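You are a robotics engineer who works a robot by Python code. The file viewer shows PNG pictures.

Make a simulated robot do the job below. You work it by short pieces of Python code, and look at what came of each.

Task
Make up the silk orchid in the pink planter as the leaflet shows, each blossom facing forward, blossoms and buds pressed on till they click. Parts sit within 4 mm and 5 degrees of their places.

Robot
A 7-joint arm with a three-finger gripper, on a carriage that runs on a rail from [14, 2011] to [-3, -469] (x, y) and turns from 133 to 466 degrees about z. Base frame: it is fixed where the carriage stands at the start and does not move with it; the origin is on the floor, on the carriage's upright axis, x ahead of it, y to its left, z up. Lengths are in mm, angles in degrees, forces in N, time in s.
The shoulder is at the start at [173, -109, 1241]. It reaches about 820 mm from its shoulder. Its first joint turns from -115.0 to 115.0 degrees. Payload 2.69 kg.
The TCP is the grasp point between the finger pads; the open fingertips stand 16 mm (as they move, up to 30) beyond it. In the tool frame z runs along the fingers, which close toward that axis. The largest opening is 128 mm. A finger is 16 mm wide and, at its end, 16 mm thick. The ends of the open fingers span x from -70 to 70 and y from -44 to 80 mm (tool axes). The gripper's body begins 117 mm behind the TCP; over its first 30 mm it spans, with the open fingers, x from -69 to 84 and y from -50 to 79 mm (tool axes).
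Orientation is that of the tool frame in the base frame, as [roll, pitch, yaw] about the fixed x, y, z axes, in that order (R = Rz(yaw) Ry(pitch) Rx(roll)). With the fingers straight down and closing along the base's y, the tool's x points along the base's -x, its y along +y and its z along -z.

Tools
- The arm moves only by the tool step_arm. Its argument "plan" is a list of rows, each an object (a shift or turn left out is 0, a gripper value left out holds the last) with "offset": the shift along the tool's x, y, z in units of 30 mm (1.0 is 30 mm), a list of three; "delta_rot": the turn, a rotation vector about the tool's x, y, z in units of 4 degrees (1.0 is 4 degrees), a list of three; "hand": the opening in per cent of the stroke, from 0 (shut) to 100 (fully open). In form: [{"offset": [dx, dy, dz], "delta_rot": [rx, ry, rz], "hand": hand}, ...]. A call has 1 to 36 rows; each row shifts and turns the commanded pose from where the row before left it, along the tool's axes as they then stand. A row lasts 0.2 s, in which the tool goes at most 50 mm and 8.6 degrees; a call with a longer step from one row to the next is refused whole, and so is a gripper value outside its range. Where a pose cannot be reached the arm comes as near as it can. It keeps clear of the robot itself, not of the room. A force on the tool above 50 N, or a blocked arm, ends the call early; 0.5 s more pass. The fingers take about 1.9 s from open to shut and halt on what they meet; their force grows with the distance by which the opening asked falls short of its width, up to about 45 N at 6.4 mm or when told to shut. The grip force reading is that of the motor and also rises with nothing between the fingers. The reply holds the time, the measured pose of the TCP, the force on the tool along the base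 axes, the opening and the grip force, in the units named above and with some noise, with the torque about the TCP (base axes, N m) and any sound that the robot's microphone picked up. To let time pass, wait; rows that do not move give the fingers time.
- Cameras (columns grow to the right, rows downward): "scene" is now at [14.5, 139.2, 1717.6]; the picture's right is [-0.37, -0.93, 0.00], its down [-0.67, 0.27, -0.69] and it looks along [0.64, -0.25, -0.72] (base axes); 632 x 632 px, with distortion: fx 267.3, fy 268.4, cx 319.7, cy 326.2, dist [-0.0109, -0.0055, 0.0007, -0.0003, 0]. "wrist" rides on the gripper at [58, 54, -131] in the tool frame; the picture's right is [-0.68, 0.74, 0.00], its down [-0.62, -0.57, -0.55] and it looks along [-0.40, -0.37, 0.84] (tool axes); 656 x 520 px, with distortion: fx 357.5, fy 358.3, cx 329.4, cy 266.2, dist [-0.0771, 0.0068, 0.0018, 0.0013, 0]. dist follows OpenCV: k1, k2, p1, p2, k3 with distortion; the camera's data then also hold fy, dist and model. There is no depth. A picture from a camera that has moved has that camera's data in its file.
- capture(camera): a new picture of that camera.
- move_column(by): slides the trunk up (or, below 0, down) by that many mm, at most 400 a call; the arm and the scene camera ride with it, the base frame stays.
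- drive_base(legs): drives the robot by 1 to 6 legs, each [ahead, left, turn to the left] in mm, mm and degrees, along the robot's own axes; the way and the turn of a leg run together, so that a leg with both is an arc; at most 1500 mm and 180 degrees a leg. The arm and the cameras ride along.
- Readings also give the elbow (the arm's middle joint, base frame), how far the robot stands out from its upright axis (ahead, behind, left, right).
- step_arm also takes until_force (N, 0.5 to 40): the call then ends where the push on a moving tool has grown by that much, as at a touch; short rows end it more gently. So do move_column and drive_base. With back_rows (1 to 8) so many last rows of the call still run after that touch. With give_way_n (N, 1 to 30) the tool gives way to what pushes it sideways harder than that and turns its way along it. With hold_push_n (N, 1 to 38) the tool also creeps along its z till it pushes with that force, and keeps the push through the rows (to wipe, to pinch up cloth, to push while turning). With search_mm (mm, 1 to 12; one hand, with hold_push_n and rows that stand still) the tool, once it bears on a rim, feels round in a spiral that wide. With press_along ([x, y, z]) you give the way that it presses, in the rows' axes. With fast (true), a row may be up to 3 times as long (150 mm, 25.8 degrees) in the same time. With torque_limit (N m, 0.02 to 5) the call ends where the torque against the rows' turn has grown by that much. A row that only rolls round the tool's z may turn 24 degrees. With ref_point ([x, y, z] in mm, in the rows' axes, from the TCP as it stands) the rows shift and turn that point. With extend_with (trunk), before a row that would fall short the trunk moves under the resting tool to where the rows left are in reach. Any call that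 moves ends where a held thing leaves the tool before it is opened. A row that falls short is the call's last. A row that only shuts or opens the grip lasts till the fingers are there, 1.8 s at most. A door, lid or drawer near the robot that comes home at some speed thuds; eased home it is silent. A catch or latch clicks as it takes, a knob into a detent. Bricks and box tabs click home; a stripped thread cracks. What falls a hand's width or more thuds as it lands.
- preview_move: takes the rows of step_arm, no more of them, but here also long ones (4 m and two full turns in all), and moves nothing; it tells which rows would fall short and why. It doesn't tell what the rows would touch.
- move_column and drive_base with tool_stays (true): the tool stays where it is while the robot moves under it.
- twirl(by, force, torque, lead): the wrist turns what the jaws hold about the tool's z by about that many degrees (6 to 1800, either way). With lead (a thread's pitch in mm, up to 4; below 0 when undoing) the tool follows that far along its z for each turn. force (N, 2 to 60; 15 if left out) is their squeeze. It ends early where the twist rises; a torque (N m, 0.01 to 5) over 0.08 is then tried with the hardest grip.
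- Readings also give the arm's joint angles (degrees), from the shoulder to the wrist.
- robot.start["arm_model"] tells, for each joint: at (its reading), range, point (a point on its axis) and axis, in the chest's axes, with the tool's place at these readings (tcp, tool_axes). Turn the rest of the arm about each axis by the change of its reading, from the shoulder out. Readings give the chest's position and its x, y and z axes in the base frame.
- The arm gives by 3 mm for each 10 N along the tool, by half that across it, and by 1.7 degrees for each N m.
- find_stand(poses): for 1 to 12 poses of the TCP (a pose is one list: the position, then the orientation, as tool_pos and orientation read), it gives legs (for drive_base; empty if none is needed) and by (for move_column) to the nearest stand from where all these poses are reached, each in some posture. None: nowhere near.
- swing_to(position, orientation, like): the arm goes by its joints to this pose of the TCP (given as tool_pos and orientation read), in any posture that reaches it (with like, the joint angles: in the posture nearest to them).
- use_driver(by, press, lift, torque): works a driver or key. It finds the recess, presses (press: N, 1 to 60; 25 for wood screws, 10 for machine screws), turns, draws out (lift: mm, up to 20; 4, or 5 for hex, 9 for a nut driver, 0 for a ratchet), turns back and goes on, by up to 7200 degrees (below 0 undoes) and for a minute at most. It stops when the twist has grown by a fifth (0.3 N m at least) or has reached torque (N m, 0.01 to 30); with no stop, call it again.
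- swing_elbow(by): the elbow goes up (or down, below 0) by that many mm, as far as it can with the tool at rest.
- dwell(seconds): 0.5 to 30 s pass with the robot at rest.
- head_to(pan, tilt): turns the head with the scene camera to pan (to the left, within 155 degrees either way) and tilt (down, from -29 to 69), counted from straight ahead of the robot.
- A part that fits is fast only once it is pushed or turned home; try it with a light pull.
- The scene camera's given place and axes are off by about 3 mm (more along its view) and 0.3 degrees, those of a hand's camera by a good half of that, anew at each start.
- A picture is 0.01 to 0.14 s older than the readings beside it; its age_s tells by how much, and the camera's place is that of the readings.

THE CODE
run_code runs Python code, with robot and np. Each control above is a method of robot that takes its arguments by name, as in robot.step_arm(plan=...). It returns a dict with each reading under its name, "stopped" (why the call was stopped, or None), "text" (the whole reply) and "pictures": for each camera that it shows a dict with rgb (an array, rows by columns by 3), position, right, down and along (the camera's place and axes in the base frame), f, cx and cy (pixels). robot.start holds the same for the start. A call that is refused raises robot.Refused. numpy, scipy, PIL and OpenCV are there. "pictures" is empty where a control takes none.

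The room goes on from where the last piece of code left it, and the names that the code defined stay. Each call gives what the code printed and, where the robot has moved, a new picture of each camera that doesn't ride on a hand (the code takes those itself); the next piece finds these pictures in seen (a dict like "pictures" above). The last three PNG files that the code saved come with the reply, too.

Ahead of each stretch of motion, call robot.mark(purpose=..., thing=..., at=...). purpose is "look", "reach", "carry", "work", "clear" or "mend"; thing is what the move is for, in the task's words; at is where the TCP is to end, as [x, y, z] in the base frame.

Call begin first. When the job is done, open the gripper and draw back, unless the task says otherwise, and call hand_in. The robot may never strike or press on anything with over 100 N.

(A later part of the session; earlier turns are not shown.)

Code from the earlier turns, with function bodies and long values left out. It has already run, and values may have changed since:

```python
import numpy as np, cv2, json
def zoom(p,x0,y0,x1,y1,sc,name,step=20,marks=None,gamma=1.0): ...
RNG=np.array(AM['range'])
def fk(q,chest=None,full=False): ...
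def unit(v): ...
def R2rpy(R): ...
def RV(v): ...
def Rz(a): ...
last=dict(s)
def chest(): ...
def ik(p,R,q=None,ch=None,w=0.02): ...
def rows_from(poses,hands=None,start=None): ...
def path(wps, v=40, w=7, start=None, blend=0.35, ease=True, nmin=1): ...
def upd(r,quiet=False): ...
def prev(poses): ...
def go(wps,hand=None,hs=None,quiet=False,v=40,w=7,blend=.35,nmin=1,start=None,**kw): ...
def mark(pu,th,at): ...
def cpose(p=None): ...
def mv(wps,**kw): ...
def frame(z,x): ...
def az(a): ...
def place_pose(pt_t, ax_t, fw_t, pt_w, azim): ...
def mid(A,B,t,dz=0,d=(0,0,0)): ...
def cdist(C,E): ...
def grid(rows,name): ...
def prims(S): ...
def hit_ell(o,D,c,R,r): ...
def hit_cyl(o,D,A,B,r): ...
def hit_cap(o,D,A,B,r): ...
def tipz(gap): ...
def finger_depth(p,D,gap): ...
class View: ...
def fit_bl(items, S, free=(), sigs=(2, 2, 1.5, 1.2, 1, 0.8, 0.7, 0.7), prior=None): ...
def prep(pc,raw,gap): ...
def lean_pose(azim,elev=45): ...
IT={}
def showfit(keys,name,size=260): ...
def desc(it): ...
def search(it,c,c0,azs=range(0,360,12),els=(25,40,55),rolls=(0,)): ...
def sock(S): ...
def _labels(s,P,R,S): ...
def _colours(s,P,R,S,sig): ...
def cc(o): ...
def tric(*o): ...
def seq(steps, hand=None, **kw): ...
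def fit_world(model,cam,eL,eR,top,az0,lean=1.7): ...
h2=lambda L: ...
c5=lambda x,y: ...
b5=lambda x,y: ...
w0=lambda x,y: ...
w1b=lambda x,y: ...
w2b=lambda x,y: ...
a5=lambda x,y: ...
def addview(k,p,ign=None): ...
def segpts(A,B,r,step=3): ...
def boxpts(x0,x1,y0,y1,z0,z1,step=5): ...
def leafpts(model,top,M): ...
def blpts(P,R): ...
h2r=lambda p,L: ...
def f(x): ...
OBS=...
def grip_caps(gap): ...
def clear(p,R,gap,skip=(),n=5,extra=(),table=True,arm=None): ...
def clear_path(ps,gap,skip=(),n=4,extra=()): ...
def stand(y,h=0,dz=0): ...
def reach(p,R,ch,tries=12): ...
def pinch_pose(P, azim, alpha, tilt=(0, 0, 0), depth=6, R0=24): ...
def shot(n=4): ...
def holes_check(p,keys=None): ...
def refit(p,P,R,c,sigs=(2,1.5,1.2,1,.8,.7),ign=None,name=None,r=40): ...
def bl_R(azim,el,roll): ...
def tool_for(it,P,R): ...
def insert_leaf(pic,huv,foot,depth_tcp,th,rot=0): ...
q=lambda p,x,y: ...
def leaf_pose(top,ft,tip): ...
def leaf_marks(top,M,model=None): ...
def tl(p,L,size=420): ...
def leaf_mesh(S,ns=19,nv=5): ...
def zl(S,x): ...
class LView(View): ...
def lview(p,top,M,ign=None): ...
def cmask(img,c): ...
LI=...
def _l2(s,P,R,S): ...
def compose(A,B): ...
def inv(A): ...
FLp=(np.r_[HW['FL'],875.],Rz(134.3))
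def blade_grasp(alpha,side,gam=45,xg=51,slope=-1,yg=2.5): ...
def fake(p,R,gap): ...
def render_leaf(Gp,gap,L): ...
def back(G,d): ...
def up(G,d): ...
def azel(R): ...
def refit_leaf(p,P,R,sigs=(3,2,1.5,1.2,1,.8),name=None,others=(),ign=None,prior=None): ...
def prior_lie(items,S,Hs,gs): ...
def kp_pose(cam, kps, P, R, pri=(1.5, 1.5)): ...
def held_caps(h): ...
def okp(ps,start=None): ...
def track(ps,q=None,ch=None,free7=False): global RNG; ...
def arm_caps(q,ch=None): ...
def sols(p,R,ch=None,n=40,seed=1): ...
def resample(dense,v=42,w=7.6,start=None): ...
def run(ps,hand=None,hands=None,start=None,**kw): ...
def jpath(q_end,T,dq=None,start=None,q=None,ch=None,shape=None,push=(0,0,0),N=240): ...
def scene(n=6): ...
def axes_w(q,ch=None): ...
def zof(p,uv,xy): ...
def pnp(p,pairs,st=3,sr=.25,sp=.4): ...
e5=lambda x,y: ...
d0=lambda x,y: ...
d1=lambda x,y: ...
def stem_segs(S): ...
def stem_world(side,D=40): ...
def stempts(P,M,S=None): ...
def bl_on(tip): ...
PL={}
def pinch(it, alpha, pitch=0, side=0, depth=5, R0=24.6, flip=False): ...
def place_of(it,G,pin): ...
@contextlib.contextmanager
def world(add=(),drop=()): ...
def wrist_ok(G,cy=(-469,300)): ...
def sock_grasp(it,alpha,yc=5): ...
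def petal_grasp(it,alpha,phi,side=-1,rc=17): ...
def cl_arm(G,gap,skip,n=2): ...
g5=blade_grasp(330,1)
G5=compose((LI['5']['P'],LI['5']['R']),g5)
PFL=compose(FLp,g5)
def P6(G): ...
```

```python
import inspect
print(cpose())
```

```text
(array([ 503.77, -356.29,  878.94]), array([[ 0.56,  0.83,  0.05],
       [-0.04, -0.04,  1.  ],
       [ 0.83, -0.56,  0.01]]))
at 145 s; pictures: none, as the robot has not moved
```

```python
print(last)
s0=scene()
from PIL import Image
Image.fromarray(s0['rgb']).resize((1264,1264),Image.LANCZOS).save('s0.png')
print(P6(G5),P6(PFL))
print(list(OBS),list(PL))
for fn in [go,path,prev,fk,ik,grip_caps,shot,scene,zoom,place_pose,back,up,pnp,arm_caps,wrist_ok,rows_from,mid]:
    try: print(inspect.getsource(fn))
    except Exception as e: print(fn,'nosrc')
print(RNG)
```

```text
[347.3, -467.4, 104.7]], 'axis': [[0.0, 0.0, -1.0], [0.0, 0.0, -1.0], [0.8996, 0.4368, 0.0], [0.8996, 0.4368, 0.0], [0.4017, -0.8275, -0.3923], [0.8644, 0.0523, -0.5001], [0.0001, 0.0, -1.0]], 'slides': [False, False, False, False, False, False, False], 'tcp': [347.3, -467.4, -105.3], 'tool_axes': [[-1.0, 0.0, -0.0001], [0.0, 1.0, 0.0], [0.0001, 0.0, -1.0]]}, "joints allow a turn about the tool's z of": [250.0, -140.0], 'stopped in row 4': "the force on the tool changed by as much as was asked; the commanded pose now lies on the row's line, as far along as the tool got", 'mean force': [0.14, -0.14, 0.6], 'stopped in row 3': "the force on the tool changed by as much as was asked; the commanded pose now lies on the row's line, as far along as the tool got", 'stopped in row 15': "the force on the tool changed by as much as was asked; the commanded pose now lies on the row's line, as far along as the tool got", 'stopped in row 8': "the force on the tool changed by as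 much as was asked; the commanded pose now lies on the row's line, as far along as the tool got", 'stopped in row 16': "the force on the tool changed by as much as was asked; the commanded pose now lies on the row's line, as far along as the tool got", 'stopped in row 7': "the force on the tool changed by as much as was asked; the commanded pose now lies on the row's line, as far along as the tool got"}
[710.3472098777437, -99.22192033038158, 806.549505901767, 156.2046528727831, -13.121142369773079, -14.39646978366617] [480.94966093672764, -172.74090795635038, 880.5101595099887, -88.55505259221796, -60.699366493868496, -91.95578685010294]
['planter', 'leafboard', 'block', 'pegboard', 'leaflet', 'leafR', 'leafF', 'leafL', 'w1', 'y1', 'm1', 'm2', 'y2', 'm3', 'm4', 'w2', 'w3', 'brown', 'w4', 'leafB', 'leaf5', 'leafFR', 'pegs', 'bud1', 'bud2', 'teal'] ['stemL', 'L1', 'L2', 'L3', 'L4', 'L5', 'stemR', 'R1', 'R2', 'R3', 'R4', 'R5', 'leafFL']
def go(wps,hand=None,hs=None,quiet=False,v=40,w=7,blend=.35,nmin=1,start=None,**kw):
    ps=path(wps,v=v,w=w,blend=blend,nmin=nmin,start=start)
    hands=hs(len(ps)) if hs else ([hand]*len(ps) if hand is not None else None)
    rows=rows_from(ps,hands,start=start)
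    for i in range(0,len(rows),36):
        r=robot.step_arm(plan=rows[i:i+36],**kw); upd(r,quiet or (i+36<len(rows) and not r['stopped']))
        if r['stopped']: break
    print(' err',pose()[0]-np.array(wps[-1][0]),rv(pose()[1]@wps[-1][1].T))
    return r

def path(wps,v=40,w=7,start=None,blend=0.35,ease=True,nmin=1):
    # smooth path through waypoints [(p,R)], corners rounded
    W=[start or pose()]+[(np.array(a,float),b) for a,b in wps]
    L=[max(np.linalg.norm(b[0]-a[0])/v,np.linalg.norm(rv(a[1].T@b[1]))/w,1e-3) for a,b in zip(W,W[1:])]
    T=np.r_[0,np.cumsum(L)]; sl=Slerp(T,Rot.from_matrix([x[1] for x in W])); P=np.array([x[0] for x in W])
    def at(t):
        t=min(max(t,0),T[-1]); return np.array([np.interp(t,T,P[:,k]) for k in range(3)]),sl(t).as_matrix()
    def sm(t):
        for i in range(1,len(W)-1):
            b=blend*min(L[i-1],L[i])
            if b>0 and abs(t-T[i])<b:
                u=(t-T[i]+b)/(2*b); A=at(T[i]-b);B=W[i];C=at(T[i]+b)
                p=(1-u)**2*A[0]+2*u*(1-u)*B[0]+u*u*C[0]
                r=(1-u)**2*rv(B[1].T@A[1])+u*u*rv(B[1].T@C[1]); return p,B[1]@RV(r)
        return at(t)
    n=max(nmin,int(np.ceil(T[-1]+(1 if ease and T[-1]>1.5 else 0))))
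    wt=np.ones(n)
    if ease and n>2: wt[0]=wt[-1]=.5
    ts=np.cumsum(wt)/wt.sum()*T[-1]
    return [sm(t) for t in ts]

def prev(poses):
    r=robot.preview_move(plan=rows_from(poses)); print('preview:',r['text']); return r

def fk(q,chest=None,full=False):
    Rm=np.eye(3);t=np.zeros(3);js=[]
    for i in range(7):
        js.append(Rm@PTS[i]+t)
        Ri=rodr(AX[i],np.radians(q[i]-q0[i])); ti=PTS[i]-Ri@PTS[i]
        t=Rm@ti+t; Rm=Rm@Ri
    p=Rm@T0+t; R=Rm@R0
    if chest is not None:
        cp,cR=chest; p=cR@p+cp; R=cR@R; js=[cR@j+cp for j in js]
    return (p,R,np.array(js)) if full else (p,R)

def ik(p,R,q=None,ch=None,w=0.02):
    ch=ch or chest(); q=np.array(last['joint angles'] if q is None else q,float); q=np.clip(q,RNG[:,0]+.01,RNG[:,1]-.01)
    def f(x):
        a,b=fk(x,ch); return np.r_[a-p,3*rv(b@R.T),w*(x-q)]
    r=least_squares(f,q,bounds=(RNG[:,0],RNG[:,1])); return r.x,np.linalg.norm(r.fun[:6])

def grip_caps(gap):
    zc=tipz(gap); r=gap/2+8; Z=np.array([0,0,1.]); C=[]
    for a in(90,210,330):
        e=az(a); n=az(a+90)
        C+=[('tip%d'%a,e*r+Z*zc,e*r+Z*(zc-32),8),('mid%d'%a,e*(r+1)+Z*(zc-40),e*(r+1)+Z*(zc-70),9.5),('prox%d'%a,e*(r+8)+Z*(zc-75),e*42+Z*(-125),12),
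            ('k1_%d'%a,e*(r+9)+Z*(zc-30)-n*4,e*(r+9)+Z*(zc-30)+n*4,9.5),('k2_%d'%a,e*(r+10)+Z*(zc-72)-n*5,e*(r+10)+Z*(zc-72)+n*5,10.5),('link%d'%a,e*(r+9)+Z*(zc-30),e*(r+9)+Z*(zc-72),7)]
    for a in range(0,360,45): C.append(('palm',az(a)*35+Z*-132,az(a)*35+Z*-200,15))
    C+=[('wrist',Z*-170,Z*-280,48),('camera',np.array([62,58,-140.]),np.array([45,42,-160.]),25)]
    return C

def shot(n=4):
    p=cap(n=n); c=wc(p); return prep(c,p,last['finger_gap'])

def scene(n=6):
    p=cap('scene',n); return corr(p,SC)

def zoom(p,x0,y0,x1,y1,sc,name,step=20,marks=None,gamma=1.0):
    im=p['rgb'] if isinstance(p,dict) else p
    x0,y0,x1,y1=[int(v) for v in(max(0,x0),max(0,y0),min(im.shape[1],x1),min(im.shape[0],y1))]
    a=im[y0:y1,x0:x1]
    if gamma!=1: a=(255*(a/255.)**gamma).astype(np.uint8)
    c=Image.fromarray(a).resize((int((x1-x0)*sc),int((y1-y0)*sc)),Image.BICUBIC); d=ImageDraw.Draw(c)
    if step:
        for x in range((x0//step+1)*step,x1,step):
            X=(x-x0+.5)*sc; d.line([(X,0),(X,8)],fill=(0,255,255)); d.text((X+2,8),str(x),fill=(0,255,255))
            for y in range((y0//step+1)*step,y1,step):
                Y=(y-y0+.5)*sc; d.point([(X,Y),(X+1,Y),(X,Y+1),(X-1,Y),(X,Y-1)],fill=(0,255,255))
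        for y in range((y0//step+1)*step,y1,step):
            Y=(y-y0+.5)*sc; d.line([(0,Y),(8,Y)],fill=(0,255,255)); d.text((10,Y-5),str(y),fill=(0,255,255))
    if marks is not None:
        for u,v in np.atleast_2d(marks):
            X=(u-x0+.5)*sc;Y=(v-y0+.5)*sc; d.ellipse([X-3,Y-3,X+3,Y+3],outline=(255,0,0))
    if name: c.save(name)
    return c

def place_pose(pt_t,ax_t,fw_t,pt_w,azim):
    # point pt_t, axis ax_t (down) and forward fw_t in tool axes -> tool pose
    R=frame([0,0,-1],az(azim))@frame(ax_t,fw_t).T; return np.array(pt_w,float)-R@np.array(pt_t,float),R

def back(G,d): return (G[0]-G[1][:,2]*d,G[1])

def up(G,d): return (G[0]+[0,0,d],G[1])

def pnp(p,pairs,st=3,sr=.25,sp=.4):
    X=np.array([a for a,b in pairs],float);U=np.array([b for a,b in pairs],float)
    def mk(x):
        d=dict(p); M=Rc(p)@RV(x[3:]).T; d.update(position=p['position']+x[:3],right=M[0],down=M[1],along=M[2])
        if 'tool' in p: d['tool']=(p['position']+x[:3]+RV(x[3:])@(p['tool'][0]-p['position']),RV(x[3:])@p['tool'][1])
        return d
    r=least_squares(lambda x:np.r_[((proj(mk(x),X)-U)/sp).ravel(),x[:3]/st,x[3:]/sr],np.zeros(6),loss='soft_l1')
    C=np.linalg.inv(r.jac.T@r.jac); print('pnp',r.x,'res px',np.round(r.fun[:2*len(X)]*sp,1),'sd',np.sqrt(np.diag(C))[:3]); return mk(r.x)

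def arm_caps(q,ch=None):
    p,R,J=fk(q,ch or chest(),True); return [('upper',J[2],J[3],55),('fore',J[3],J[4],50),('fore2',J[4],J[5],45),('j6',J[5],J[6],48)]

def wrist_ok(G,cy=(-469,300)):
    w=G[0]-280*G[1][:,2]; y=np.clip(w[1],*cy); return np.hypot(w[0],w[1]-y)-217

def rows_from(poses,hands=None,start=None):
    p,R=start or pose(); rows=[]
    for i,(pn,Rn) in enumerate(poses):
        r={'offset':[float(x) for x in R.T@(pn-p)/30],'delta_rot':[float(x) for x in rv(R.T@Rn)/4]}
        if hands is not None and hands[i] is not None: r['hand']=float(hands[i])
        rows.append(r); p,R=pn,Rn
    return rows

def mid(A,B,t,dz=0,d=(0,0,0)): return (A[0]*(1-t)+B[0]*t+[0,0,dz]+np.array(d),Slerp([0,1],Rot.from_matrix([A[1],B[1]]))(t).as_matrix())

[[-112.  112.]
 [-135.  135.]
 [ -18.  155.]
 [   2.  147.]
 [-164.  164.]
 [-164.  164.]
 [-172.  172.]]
at 145 s; pictures: s0.png
```

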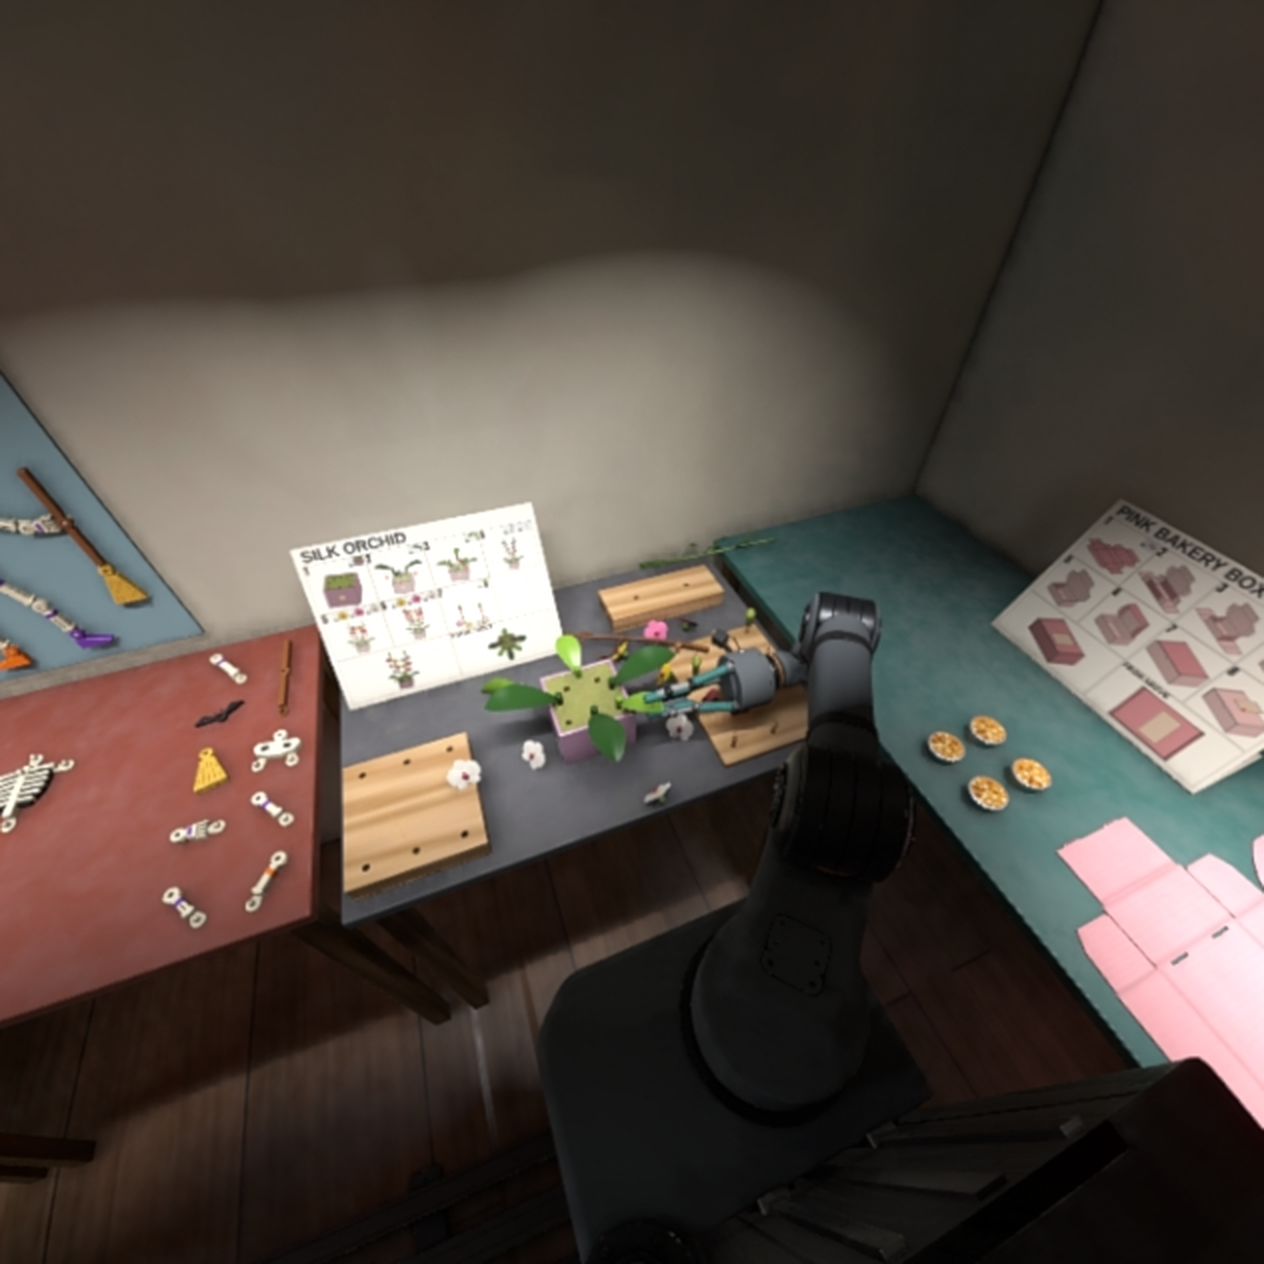

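```python
print(last['joint angles'],last['chest position'],last['finger_gap'],last['elbow'] if 'elbow' in last else '')
print([k for k in last])
for y,h in[(100,0),(160,0),(220,0),(30,30),(100,15)]:
    ch=stand(y,h,-150)
    print('stand',y,h)
    for nm,G in[('G5',G5),('PFL',PFL)]:
        S=sols(*G,ch,n=24)
        for sgn in(1,-1):
            T=S[S[:,5]*sgn>0] if len(S) else S
            if len(T): print('  ',nm,len(T),np.round(T[0]),np.round(T[-1]))
print(clear(*G5,30,skip=('leaf5',)),clear(*PFL,30))
```

```text
[48.2, -10.3, 90.7, 65.1, -74.4, -131.3, -78.0] [-2.2, -265.3, 1111.8] 13.6 [388.5, -558.1, 1072.8]
['stopped', 'text', 'time_s', 'tool_pos', 'orientation', 'force', 'ft_torque', 'finger_gap', 'gripper_force', 'joint angles', 'elbow', 'trunk travel left (down, up)', 'robot x, y, heading', 'stands out', 'chest position', 'chest axes', 'head pan, tilt', 'pictures', 'arm_model', "joints allow a turn about the tool's z of", 'stopped in row 4', 'mean force', 'stopped in row 3', 'stopped in row 15', 'stopped in row 8', 'stopped in row 16', 'stopped in row 7']
stand 100 0
   G5 10 [-35.  54.  85.  25. -46.  68. 172.] [  30.  -31.   70.   59.  -51.   59. -156.]
   G5 7 [-26.  43.  75.  48. 163. -56.  35.] [  9.  -2.  67.  68. 155. -50.  52.]
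   PFL 10 [-51. 135.  88.  74.  62. 108.  13.] [ 55.  15.  91. 133.  56. 132. -61.]
   PFL 7 [ -51.  135.   88.   74.  -49. -108.  -99.] [ 112.  -80.   84.  118.   21. -141. -108.]
stand 160 0
   G5 9 [-25.  47.  83.  29. -44.  64. 170.] [  33.  -28.   72.   55.  -50.   58. -162.]
   G5 7 [-17.  39.  76.  45. 164. -55.  29.] [ 14.  -2.  69.  63. 156. -50.  45.]
   PFL 10 [-50. 135.  97.  45.  62. 105.  34.] [ 52.  26.  85. 123.  60. 119. -39.]
   PFL 7 [ -50.  135.   97.   45.  -52. -105.  -80.] [ 101.  -55.   84.  116.    1. -132. -117.]
stand 220 0
   G5 10 [-13.  40.  89.  17. -43.  70. 161.] [  35.  -22.   75.   47.  -48.   59. -172.]
   G5 6 [ -2.  25.  76.  45. 164. -54.  27.] [ 19.  -2.  72.  54. 160. -53.  37.]
   PFL 10 [-29. 119. 116.   2.  56. 109.  57.] [ 54.  27.  83. 111.  62. 114. -22.]
   PFL 10 [ -31.  120.  109.   17.  -54. -109.  -62.] [ 112.  -61.   83.  100.  -13. -113. -116.]
stand 30 30
   G5 8 [ -7.  52.  88.  19. -48.  74. 172.] [  53.  -26.   70.   59.  -51.   60. -154.]
   G5 8 [  2.  41.  76.  46. 164. -59.  39.] [ 29.   6.  68.  65. 156. -53.  53.]
   PFL 9 [-24. 135.  85.  86.  65. 108.   4.] [ 66.  45.  93. 134.  55. 121. -58.]
   PFL 6 [ -24.  135.   85.   86.  -46. -108. -107.] [  87.    1.   96.  137.   -1. -158. -131.]
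stand 100 15
   G5 9 [-18.  53.  89.  16. -46.  73. 167.] [  44.  -27.   70.   58.  -51.   58. -157.]
   G5 7 [ -9.  42.  76.  45. 164. -57.  33.] [ 22.   2.  67.  66. 155. -50.  49.]
   PFL 8 [-36. 135.  89.  68.  63. 107.  18.] [ 59.  36.  88. 128.  57. 119. -47.]
   PFL 8 [ -36.  135.   89.   68.  -49. -107.  -94.] [ 112.  -58.   86.  123.   19. -149. -109.]
[(7.1, 'table', 'tip210'), (39.6, 'leaflet', 'tip330'), (58.5, 'leafboard', 'k2_210'), (69.3, 'leafL', 'palm'), (69.7, 'planter', 'k1_90')] [(13.9, 'planter', 'tip90'), (24.1, 'leafF', 'k1_90'), (50.5, 'leafL', 'tip210'), (71.1, 'w2', 'tip210'), (85.7, 'table', 'k2_210')]
at 145 s; pictures: none, as the robot has not moved
```

```python
C0=cpose()
A1=back(C0,62)
YS=140.; DY=YS+265.3
RIDE=(back(G5,50)[0]+[0,-DY,115],G5[1])
print(RIDE[0],RIDE[0]-280*RIDE[1][:,2])
for A2 in[ (A1[0]+[20,-20,110],A1[1]), (A1[0]+[40,-30,120],RV([-25,0,0])@A1[1]),(A1[0]+[60,-40,110],RV([-45,0,0])@A1[1]) ]:
    ps=path([A1,A2],start=C0)
    tr=track(ps); print('retreat',np.round(tr[-1]),clear_path(ps[2:],28))
    qa=tr[-1][:7]
    qb,e=ik(*RIDE,[31,-28,72,57,-50,58,-160]); print('qb',np.round(qb),e)
    dd=[fk(qa+(qb-qa)*t,chest()) for t in np.linspace(0,1,13)]
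    print(np.round([d_[0] for d_ in dd]).tolist()); print(clear_path(dd,30))
```

```text
[ 705.3 -482.4  966.1] [ 677.06 -358.52 1215.61]
retreat [  53.  -11.   81.   52.  -45. -164.  -33.    0.] [(28.1, 'leafR', 'tip90', 0), (36.8, 'teal', 'wrist', 0), (36.9, 'leafFR', 'tip210', 0), (45.3, 'pegs', 'palm', 0)]
qb [  23.  -19.   49.   64.  -51.   72. -172.] 4.817956744571626
[[521.0, -438.0, 988.0], [606.0, -426.0, 1029.0], [689.0, -426.0, 1057.0], [765.0, -436.0, 1073.0], [828.0, -454.0, 1077.0], [875.0, -477.0, 1071.0], [903.0, -502.0, 1057.0], [912.0, -523.0, 1037.0], [901.0, -539.0, 1015.0], [872.0, -545.0, 994.0], [827.0, -538.0, 977.0], [769.0, -518.0, 966.0], [704.0, -482.0, 965.0]]
[(74.1, 'leafR', 'tip90', 0), (102.4, 'leafFR', 'tip210', 0), (116.4, 'teal', 'wrist', 0), (119.4, 'bud1', 'tip210', 12)]
retreat [  50.  -10.   63.   60.  -84. -131.  -57.    0.] [(23.5, 'leafR', 'tip90', 1), (36.5, 'leafFR', 'tip210', 0), (49.1, 'pegs', 'palm', 0), (50.5, 'teal', 'wrist', 0)]
qb [  23.  -19.   49.   64.  -51.   72. -172.] 4.817956744571626
[[541.0, -448.0, 998.0], [629.0, -432.0, 1015.0], [709.0, -432.0, 1033.0], [779.0, -443.0, 1051.0], [833.0, -465.0, 1064.0], [872.0, -492.0, 1072.0], [892.0, -521.0, 1072.0], [895.0, -545.0, 1063.0], [882.0, -561.0, 1047.0], [853.0, -565.0, 1026.0], [812.0, -554.0, 1002.0], [761.0, -526.0, 981.0], [704.0, -482.0, 965.0]]
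[(78.7, 'leafR', 'tip90', 0), (114.1, 'leafFR', 'tip210', 0), (119.4, 'bud1', 'tip210', 12), (119.5, 'pegs', 'tip210', 12)]
retreat [  51.  -16.   53.   64. -106. -111.  -63.    0.] [(19.3, 'leafR', 'tip90', 1), (37.7, 'leafFR', 'tip210', 0), (51.2, 'm1', 'k2_90', 0), (51.2, 'pegs', 'palm', 0)]
qb [  23.  -19.   49.   64.  -51.   72. -172.] 4.817956744571626
[[561.0, -458.0, 988.0], [646.0, -440.0, 1004.0], [723.0, -436.0, 1027.0], [788.0, -445.0, 1051.0], [838.0, -464.0, 1073.0], [872.0, -491.0, 1088.0], [889.0, -519.0, 1094.0], [889.0, -544.0, 1088.0], [874.0, -562.0, 1072.0], [846.0, -567.0, 1047.0], [806.0, -556.0, 1018.0], [758.0, -527.0, 989.0], [704.0, -482.0, 965.0]]
[(73.5, 'leafR', 'tip90', 0), (115.8, 'bud1', 'tip90', 0), (119.5, 'pegs', 'tip210', 12), (119.9, 'leafFR', 'tip210', 0)]
at 145 s; pictures: none, as the robot has not moved
```

```python
ch=stand(140,0,-150)
S=sols(*G5,ch,n=80)
for q_ in S: print(np.round(q_),np.round(fk(q_,ch,True)[2][3]))
print()
S=sols(*PFL,ch,n=50)
for q_ in S: print(np.round(q_),np.round(fk(q_,ch,True)[2][3]))
```

```text
[-21.  41.  76.  46. 164. -56.  31.] [ 478.   98. 1148.]
[-17.  35.  73.  51. 161. -53.  34.] [ 481.   93. 1159.]
[-15.  33.  73.  53. 160. -52.  35.] [ 483.   90. 1164.]
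[-15.  33.  73.  53. 160. -52.  35.] [ 483.   90. 1164.]
[-15.  33.  73.  53. 160. -52.  35.] [ 483.   90. 1164.]
[-14.  33.  72.  54. 160. -52.  35.] [ 483.   90. 1165.]
[-14.  32.  72.  54. 160. -52.  35.] [ 483.   90. 1165.]
[-13.  31.  72.  55. 159. -51.  36.] [ 484.   88. 1167.]
[-12.  30.  72.  56. 159. -51.  36.] [ 485.   87. 1169.]
[ -9.  26.  71.  58. 158. -50.  38.] [ 487.   83. 1174.]
[ -9.  26.  70.  58. 158. -50.  38.] [ 487.   83. 1174.]
[ -9.  25.  70.  58. 158. -50.  38.] [ 487.   83. 1174.]
[ -7.  24.  70.  59. 157. -50.  39.] [ 487.   81. 1176.]
[ -7.  22.  70.  60. 157. -50.  39.] [ 488.   80. 1177.]
[ -3.  18.  69.  62. 156. -49.  41.] [ 489.   76. 1181.]
[ -2.  16.  69.  62. 156. -49.  42.] [ 489.   75. 1182.]
[ -2.  16.  69.  62. 156. -49.  42.] [ 489.   75. 1182.]
[  6.   6.  68.  64. 155. -49.  45.] [ 490.   66. 1187.]
[  6.   6.  68.  64. 155. -49.  45.] [ 490.   65. 1187.]
[  8.   4.  68.  65. 155. -49.  46.] [ 490.   64. 1187.]
[  8.   3.  68.  65. 155. -49.  46.] [ 490.   63. 1187.]
[ 12.  -2.  68.  65. 155. -50.  47.] [ 489.   59. 1187.]
[ 12.  -2.  68.  65. 155. -50.  48.] [ 489.   58. 1187.]
[ 20. -12.  68.  63. 157. -52.  49.] [ 486.   51. 1185.]
[ 37. -34.  73.  52. 163. -61.  51.] [ 471.   34. 1161.]
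[ 39. -37.  74.  50. 164. -63.  52.] [ 469.   32. 1157.]
[ 39. -37.  74.  50. 164. -63.  52.] [ 469.   32. 1157.]
[ 39. -37.  74.  50. 164. -63.  52.] [ 469.   32. 1157.]
[-30.  52.  90.  13. -46.  74. 163.] [ 464.  112. 1075.]
[-30.  51.  91.  11. -46.  76. 162.] [ 463.  112. 1070.]
[-28.  50.  95.   2. -47.  81. 159.] [ 463.  111. 1050.]
[-28.  50.  95.   2. -47.  81. 159.] [ 463.  111. 1050.]
[-28.  50.  95.   2. -47.  81. 159.] [ 463.  111. 1050.]
[-28.  50.  95.   2. -47.  81. 159.] [ 463.  111. 1050.]
[-28.  50.  95.   2. -47.  81. 159.] [ 463.  111. 1050.]
[-28.  50.  95.   2. -47.  81. 159.] [ 463.  111. 1050.]
[-28.  50.  83.  29. -45.  64. 172.] [ 469.  108. 1112.]
[-28.  49.  83.  30. -45.  64. 172.] [ 469.  108. 1113.]
[-28.  49.  83.  30. -45.  64. 172.] [ 469.  108. 1113.]
[-28.  49.  83.  30. -45.  64. 172.] [ 469.  108. 1113.]
[-28.  49.  83.  30. -45.  64. 172.] [ 469.  108. 1113.]
[-28.  49.  83.  30. -45.  64. 172.] [ 469.  108. 1113.]
[ -14.   32.   72.   54.  -47.   52. -172.] [ 483.   90. 1165.]
[ -12.   30.   72.   55.  -48.   51. -171.] [ 485.   88. 1168.]
[   0.   14.   68.   63.  -50.   49. -163.] [ 490.   72. 1184.]
[  10.    0.   68.   65.  -51.   50. -159.] [ 490.   60. 1188.]
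[  11.   -1.   68.   65.  -51.   50. -159.] [ 489.   59. 1188.]
[  17.   -8.   68.   64.  -51.   51. -158.] [ 488.   54. 1186.]
[  17.   -8.   68.   64.  -51.   51. -158.] [ 488.   54. 1186.]
[  21.  -14.   69.   63.  -51.   53. -158.] [ 485.   49. 1184.]
[  23.  -16.   69.   62.  -51.   53. -158.] [ 484.   47. 1183.]
[  23.  -16.   69.   62.  -51.   53. -158.] [ 484.   47. 1182.]
[  23.  -16.   69.   62.  -51.   53. -158.] [ 484.   47. 1182.]
[  24.  -17.   69.   62.  -51.   54. -158.] [ 484.   46. 1182.]
[  24.  -17.   69.   62.  -51.   54. -158.] [ 484.   46. 1182.]
[  25.  -19.   69.   61.  -51.   54. -158.] [ 483.   45. 1180.]
[  25.  -19.   69.   61.  -51.   54. -158.] [ 483.   45. 1180.]
[  27.  -21.   70.   60.  -51.   55. -159.] [ 481.   43. 1178.]
[  29.  -25.   70.   58.  -50.   56. -159.] [ 479.   41. 1175.]
[  31.  -26.   71.   58.  -50.   57. -159.] [ 478.   39. 1173.]
[  31.  -27.   71.   58.  -50.   57. -159.] [ 478.   39. 1173.]
[  32.  -29.   71.   56.  -50.   58. -160.] [ 476.   38. 1170.]
[  33.  -30.   72.   56.  -50.   59. -160.] [ 475.   37. 1169.]
[  43.  -41.   76.   45.  -50.   66. -165.] [ 464.   29. 1145.]
[  47.  -47.   80.   36.  -50.   72. -169.] [ 457.   25. 1126.]

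[ -50.  135.   93.   57.  -51. -106.  -87.] [ 187.  -23. 1061.]
[ -31.  120.   87.   75.  -53. -110.  -98.] [ 199.  -67. 1089.]
[ -29.  118.   87.   78.  -53. -110. -100.] [ 200.  -73. 1092.]
[ -28.  117.   87.   79.  -53. -110. -100.] [ 201.  -76. 1094.]
[ -27.  117.   86.   79.  -53. -110. -101.] [ 201.  -77. 1094.]
[ -14.  106.   84.   90.  -55. -111. -109.] [ 203. -111. 1105.]
[ -10.  103.   84.   93.  -56. -111. -111.] [ 203. -121. 1108.]
[  -4.   97.   83.   98.  -57. -110. -116.] [ 203. -139. 1111.]
[   7.   86.   83.  105.  -57. -110. -123.] [ 201. -168. 1113.]
[   9.   84.   83.  107.  -57. -110. -125.] [ 201. -174. 1113.]
[  21.   70.   83.  114.  -55. -110. -133.] [ 200. -206. 1110.]
[  61.    9.   88.  127.  -27. -128. -138.] [ 237. -268. 1088.]
[  63.    5.   88.  127.  -25. -130. -137.] [ 240. -267. 1088.]
[  99.  -55.   85.  120.    8. -139. -115.] [ 248. -214. 1104.]
[ 104.  -62.   84.  118.    8. -136. -114.] [ 240. -204. 1107.]
[ 112.  -73.   83.  113.    7. -130. -114.] [ 225. -189. 1111.]
[ 112.  -73.   83.  113.    7. -130. -114.] [ 225. -189. 1111.]
[-50. 135.  93.  57.  62. 106.  25.] [ 187.  -23. 1061.]
[-50. 135.  93.  57.  62. 106.  25.] [ 187.  -23. 1061.]
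[-49. 134.  93.  58.  62. 106.  25.] [ 188.  -25. 1063.]
[-31. 120.  87.  76.  56. 110.  11.] [ 200.  -69. 1090.]
[-15. 107.  84.  89.  53. 111.  -0.] [ 203. -109. 1105.]
[-11. 103.  84.  93.  52. 111.  -3.] [ 203. -120. 1107.]
[-10. 103.  84.  93.  52. 111.  -3.] [ 203. -121. 1108.]
[-10. 102.  84.  93.  52. 111.  -3.] [ 203. -122. 1108.]
[ -1.  94.  83. 100.  52. 110. -10.] [ 202. -147. 1112.]
[  1.  92.  83. 101.  52. 110. -11.] [ 202. -151. 1112.]
[  5.  88.  83. 104.  52. 110. -13.] [ 201. -162. 1113.]
[  7.  86.  83. 106.  52. 110. -15.] [ 201. -168. 1113.]
[ 12.  80.  83. 109.  52. 110. -18.] [ 200. -183. 1112.]
[ 18.  74.  83. 112.  53. 110. -21.] [ 200. -197. 1111.]
[ 26.  64.  84. 117.  54. 111. -27.] [ 201. -218. 1108.]
[ 27.  63.  84. 117.  54. 111. -28.] [ 201. -221. 1107.]
[ 36.  51.  85. 121.  56. 113. -34.] [ 205. -241. 1102.]
[ 51.  26.  87. 126.  59. 121. -44.] [ 222. -264. 1092.]
[112. -73.  83. 113.  93. 130. -28.] [ 225. -189. 1111.]
[112. -73.  83. 113.  93. 130. -28.] [ 225. -189. 1111.]
at 145 s; pictures: none, as the robot has not moved
```

```python
A2=(A1[0]+[15,-25,125],RV([-20,0,0])@A1[1])
ps=path([A1,A2],start=C0); tr=track(ps); qa=tr[-1][:7]; print(np.round(tr[-1]),clear_path(ps[1:],28),okp(ps,C0))
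for qb in([35,-20,65,90,-52,55,-150],[45,-15,65,85,-55,50,-145],[45,-25,66,80,-52,50,-145],[40,-20,70,75,-52,45,-145]):
    qb=np.array(qb,float); dd=[fk(qa+(qb-qa)*t,chest()) for t in np.linspace(0,1,9)]
    print(qb,np.round([d_[0] for d_ in dd]).astype(int).tolist(),np.round(dd[-1][1][:,2],2)); print(clear_path(dd,30,n=2))
```

```text
[  53.  -10.   62.   68.  -83. -132.  -61.    0.] [(25.0, 'leafFR', 'tip210', 0), (26.1, 'teal', 'wrist', 0), (27.3, 'pegs', 'palm', 0), (29.1, 'leafR', 'tip90', 1)] (True, 'every row is in reach')
[  35.  -20.   65.   90.  -52.   55. -150.] [[516, -443, 1003], [623, -432, 997], [711, -452, 975], [766, -491, 935], [780, -537, 881], [750, -576, 824], [682, -598, 778], [586, -595, 755], [481, -563, 764]] [-0.35 -0.37 -0.86]
[(-43.9, 'table', 'tip210', 7), (-9.7, 'pegs', 'link330', 8)]
[  45.  -15.   65.   85.  -55.   50. -145.] [[516, -443, 1003], [617, -450, 998], [698, -490, 979], [747, -552, 945], [755, -621, 898], [721, -680, 847], [650, -716, 801], [555, -719, 772], [453, -687, 769]] [-0.29 -0.36 -0.89]
[(-28.0, 'table', 'tip210', 7), (-7.5, 'teal', 'tip90', 7)]
[  45.  -25.   66.   80.  -52.   50. -145.] [[516, -443, 1003], [621, -441, 1000], [708, -470, 984], [766, -519, 954], [785, -576, 911], [765, -627, 861], [709, -658, 814], [626, -662, 781], [530, -635, 770]] [-0.17 -0.39 -0.9 ]
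[(-27.3, 'table', 'tip210', 8), (-15.2, 'bud2', 'mid210', 6)]
[  40.  -20.   70.   75.  -52.   45. -145.] [[516, -443, 1003], [621, -440, 998], [710, -466, 982], [770, -511, 952], [796, -565, 909], [784, -614, 858], [737, -646, 809], [662, -653, 770], [572, -630, 751]] [-0.08 -0.4  -0.91]
[(-47.4, 'table', 'tip210', 8), (-15.8, 'bud2', 'prox330', 7)]
at 145 s; pictures: scene
```

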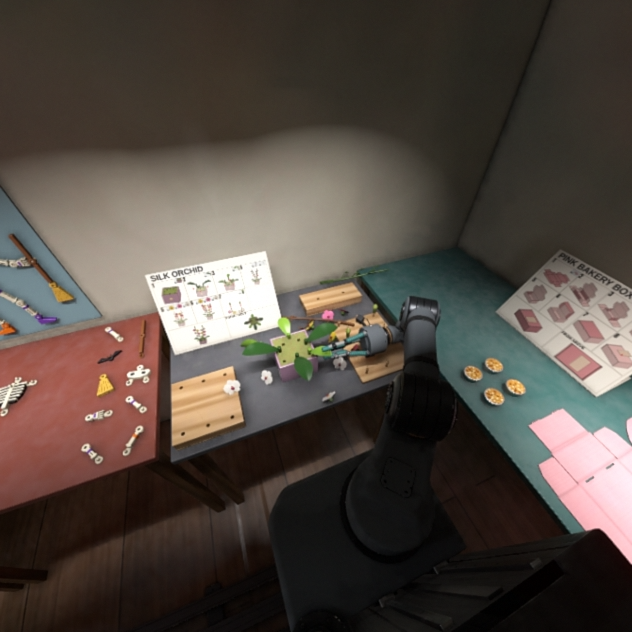

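```python
for P_,tilt in[((590,-560,985),0),((600,-600,985),15),((640,-620,985),25),((560,-620,990),20)]:
    R_=RV([-tilt,0,0])@G5[1]@Rz(-20)
    qb,e=ik(np.array(P_,float),R_,[35,-28,55,80,-50,58,-150]); 
    dd=[fk(qa+(qb-qa)*t,chest()) for t in np.linspace(0,1,9)]
    print(np.round(qb),round(e,1),np.round([d_[0] for d_ in dd]).astype(int).tolist(),np.round(dd[-1][1][:,2],2)); print(clear_path(dd,30,n=2))
```

```text
[  38.  -29.   29.  103.  -57.   49. -172.] 16.8 [[516, -443, 1003], [620, -427, 1023], [707, -435, 1037], [767, -463, 1042], [796, -500, 1037], [789, -538, 1023], [748, -564, 1005], [678, -573, 989], [587, -558, 981]] [ 0.15 -0.5  -0.85]
[(86.3, 'leafR', 'tip90', 0), (114.3, 'leafFR', 'tip210', 0)]
[  40.  -32.   36.   95.  -72.   59. -169.] 0.0 [[516, -443, 1003], [619, -429, 1012], [706, -439, 1014], [767, -469, 1009], [796, -510, 999], [791, -553, 988], [753, -587, 980], [686, -605, 977], [600, -600, 985]] [ 0.1  -0.66 -0.75]
[(84.7, 'leafR', 'tip210', 1), (97.9, 'bud2', 'tip210', 7)]
[  36.  -30.   46.   85.  -84.   67. -166.] 0.0 [[516, -443, 1003], [620, -430, 1001], [709, -441, 991], [773, -473, 978], [806, -516, 965], [806, -562, 957], [775, -600, 957], [717, -622, 966], [640, -620, 985]] [ 0.1  -0.78 -0.62]
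[(74.0, 'leafR', 'tip210', 1), (89.8, 'bud2', 'tip210', 7)]
[  45.  -39.   33.  106.  -82.   59. -158.] 0.0 [[516, -443, 1003], [610, -426, 1008], [687, -433, 1002], [740, -459, 990], [763, -497, 974], [753, -541, 962], [712, -581, 958], [646, -609, 967], [560, -620, 990]] [ 0.1  -0.72 -0.69]
[(80.8, 'leafR', 'tip210', 1), (91.5, 'bud2', 'tip210', 6)]
at 145 s; pictures: none, as the robot has not moved
```

```python
qb=np.array([39,-31,37,93,-68,55,-150.]); RIDE=fk(qb,chest()); print(RIDE[0],RIDE[1][:,2])
dd=[fk(qa+(qb-qa)*t,chest()) for t in np.linspace(0,1,9)]; print(clear_path(dd,30,n=2))
ch=stand(140,0,-150); S_=fk(qb,ch); ps2=path([back(G5,50)],start=S_); print(np.round(track(ps2,qb,ch))[[0,len(ps2)//2,-1]],clear_path(ps2,30))
mark('clear','small leaf',A2[0])
seq([{'g':28}],quiet=True)
r=mv([A1,A2],v=36)
```

```text
[ 621.72 -592.51  981.2 ] [ 0.16 -0.62 -0.77]
[(86.3, 'leafR', 'tip90', 0), (103.4, 'bud2', 'tip210', 7)]
[[  38.  -31.   39.   91.  -66.   55. -150.    0.]
 [  30.  -26.   54.   77.  -56.   56. -154.    0.]
 [  26.  -23.   62.   66.  -50.   58. -159.    0.]] [(21.0, 'leaf5', 'tip210', 5), (22.4, 'leafL', 'tip210', 1), (51.7, 'table', 'tip210', 5), (52.1, 'planter', 'tip90', 3)]
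t 147.3 pos [516.9, -447.4, 1001.3] ori [-122.9, -52.3, 23.9] F [-0.1, 1.6, 0.1] T [-0.04, -0.01, -0.02] gap 28.4 gf 0.0 
 q [50.6, -7.2, 62.0, 67.4, -82.8, -132.9, -60.4] chest [-2.1, -265.3, 1111.9]  
  >> joints allow a turn about the tool's z of: [230.0, -170.0]
 err [ 1.25 -4.19 -1.98] [-0.03  0.22 -0.22]
 cam-err [-0.01 -3.92 -1.73] [-0.12  0.15 -0.21]
at 147 s; pictures: scene
```

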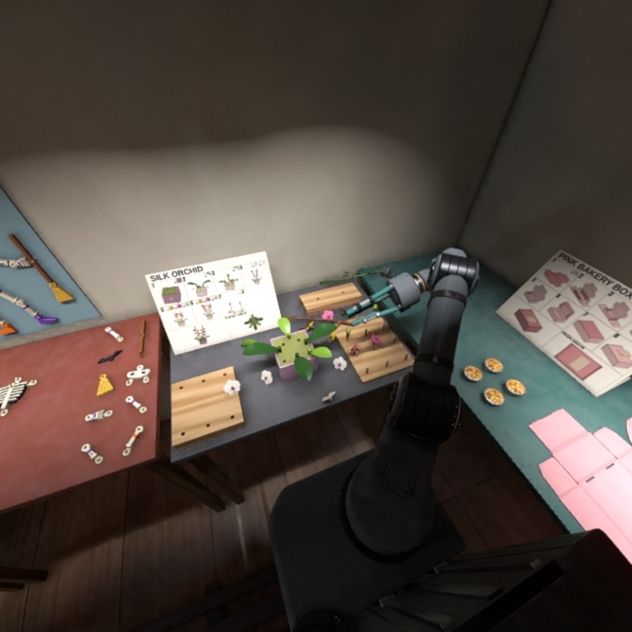

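```python
wa=shot(); zoom(wa,0,0,656,520,2,'a.png',step=50)
mark('reach','small leaf',back(G5,50)[0])
r=robot.swing_to(position=[float(x) for x in RIDE[0]],orientation=[float(x) for x in R2rpy(RIDE[1])],like=[float(x) for x in qb]); upd(r)
wb=shot(); zoom(wb,0,0,656,520,2,'b.png',step=50)
```

```text
t 152.1 pos [620.9, -592.1, 981.0] ori [144.4, -18.7, -9.8] F [-0.5, 0.2, 0.1] T [-0.01, -0.03, 0.01] gap 28.4 gf 0.0 
 q [38.4, -30.3, 36.7, 93.5, -68.3, 54.7, -149.6] chest [-2.1, -265.3, 1111.9]
at 152 s; pictures: scene, a.png, b.png
```

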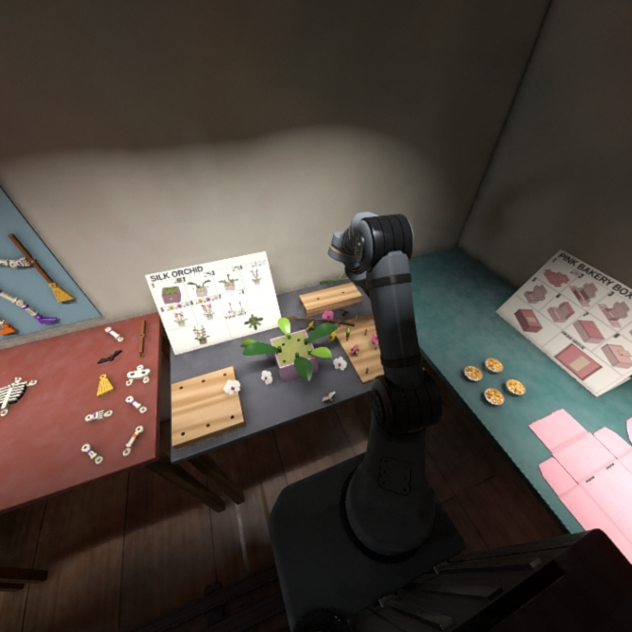

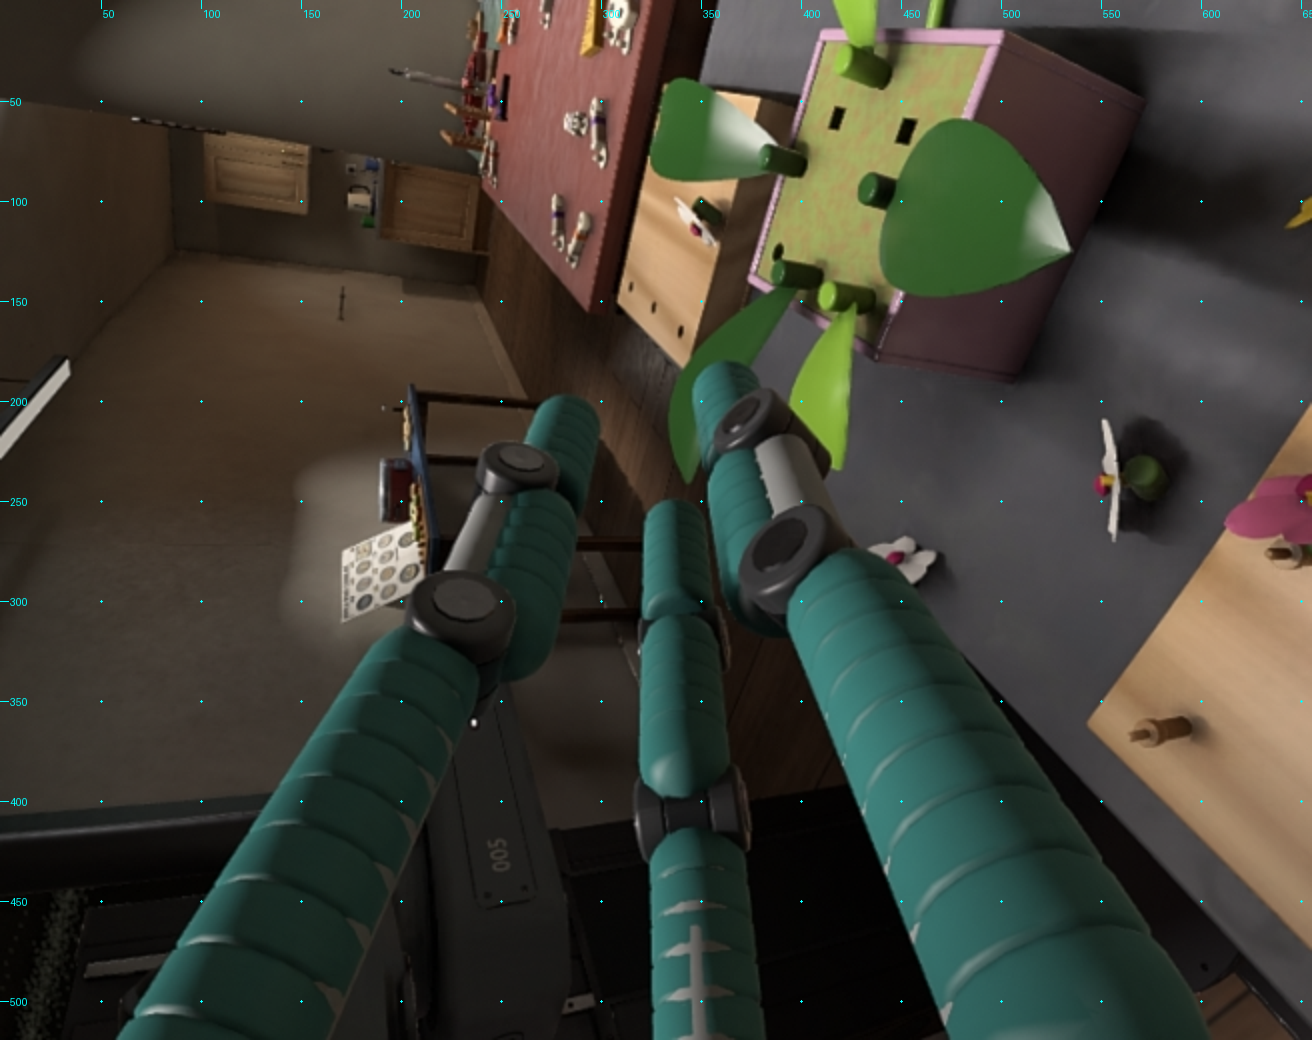

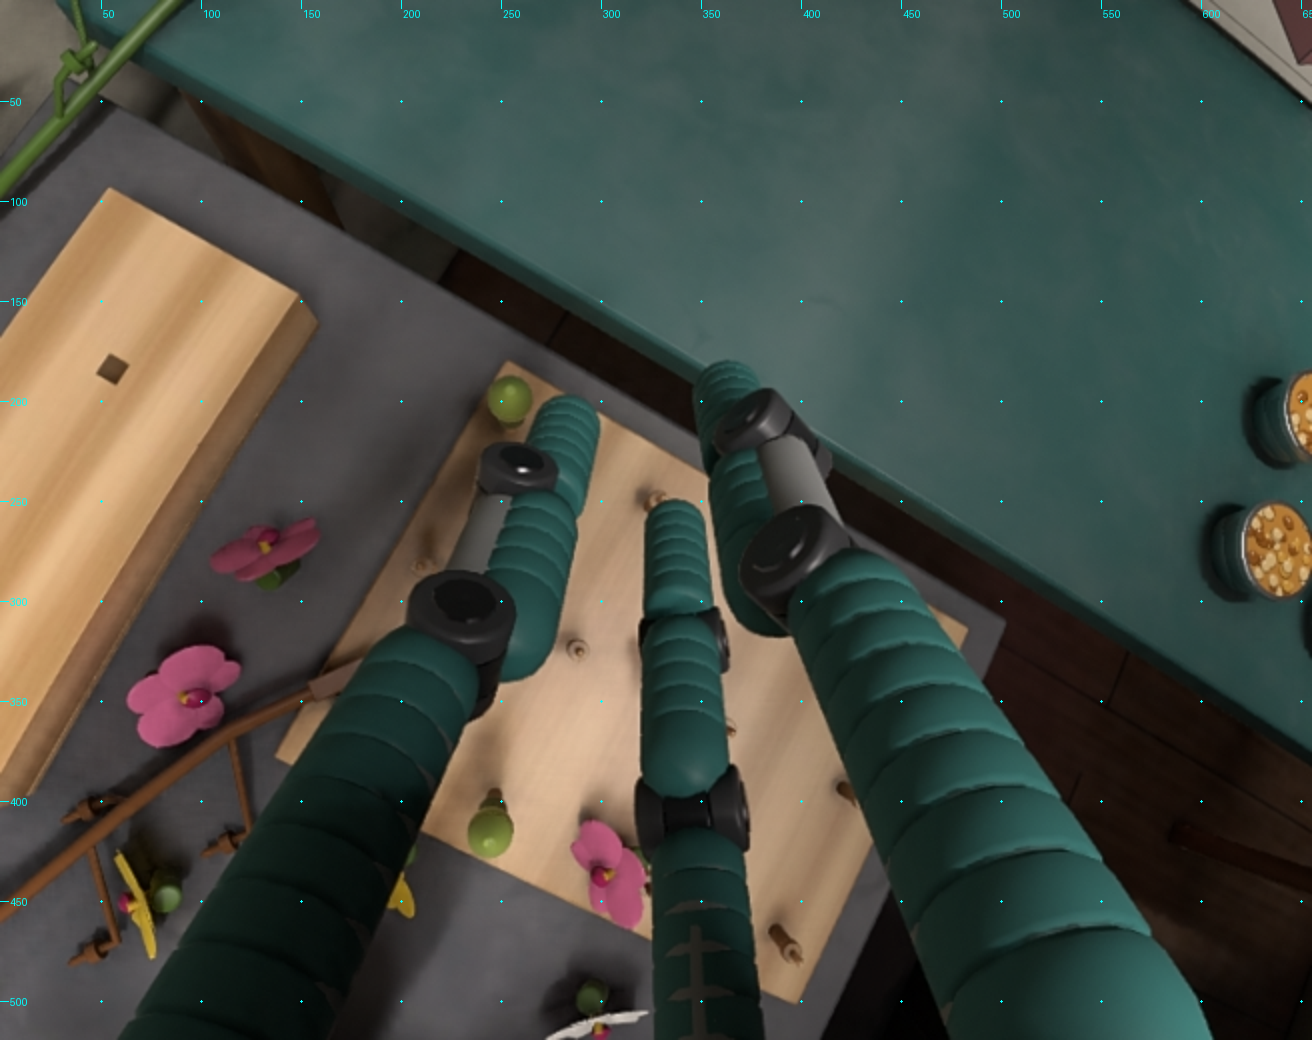

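```python
W_r1=wb; W_r0=wa
print(clear_path([(RIDE[0]+[0,y,0],RIDE[1]) for y in range(0,420,20)],28))
r=upd(robot.drive_base(legs=[[2.8,405,0]]))
print(last['robot x, y, heading'])
wb=shot(); zoom(wb,0,0,656,520,2,'b.png',step=50); W_r2=wb
```

```text
[(43.6, 'leafR', 'tip210', 11), (61.5, 'leafL', 'tip210', 20), (70.0, 'leafB', 'tip210', 17), (90.4, 'planter', 'tip210', 14)]
t 155.1 pos [626.3, -186.3, 981.1] ori [144.5, -18.7, -9.3] F [0.3, -0.1, 0.9] T [-0.02, 0.01, 0.02] gap 28.4 gf 0.1 
 q [38.4, -30.3, 36.7, 93.6, -68.3, 54.7, -149.6] chest [1.3, 136.6, 1111.1]  
[1.4, 139.7, 0.5]
at 155 s; pictures: scene, b.png
```

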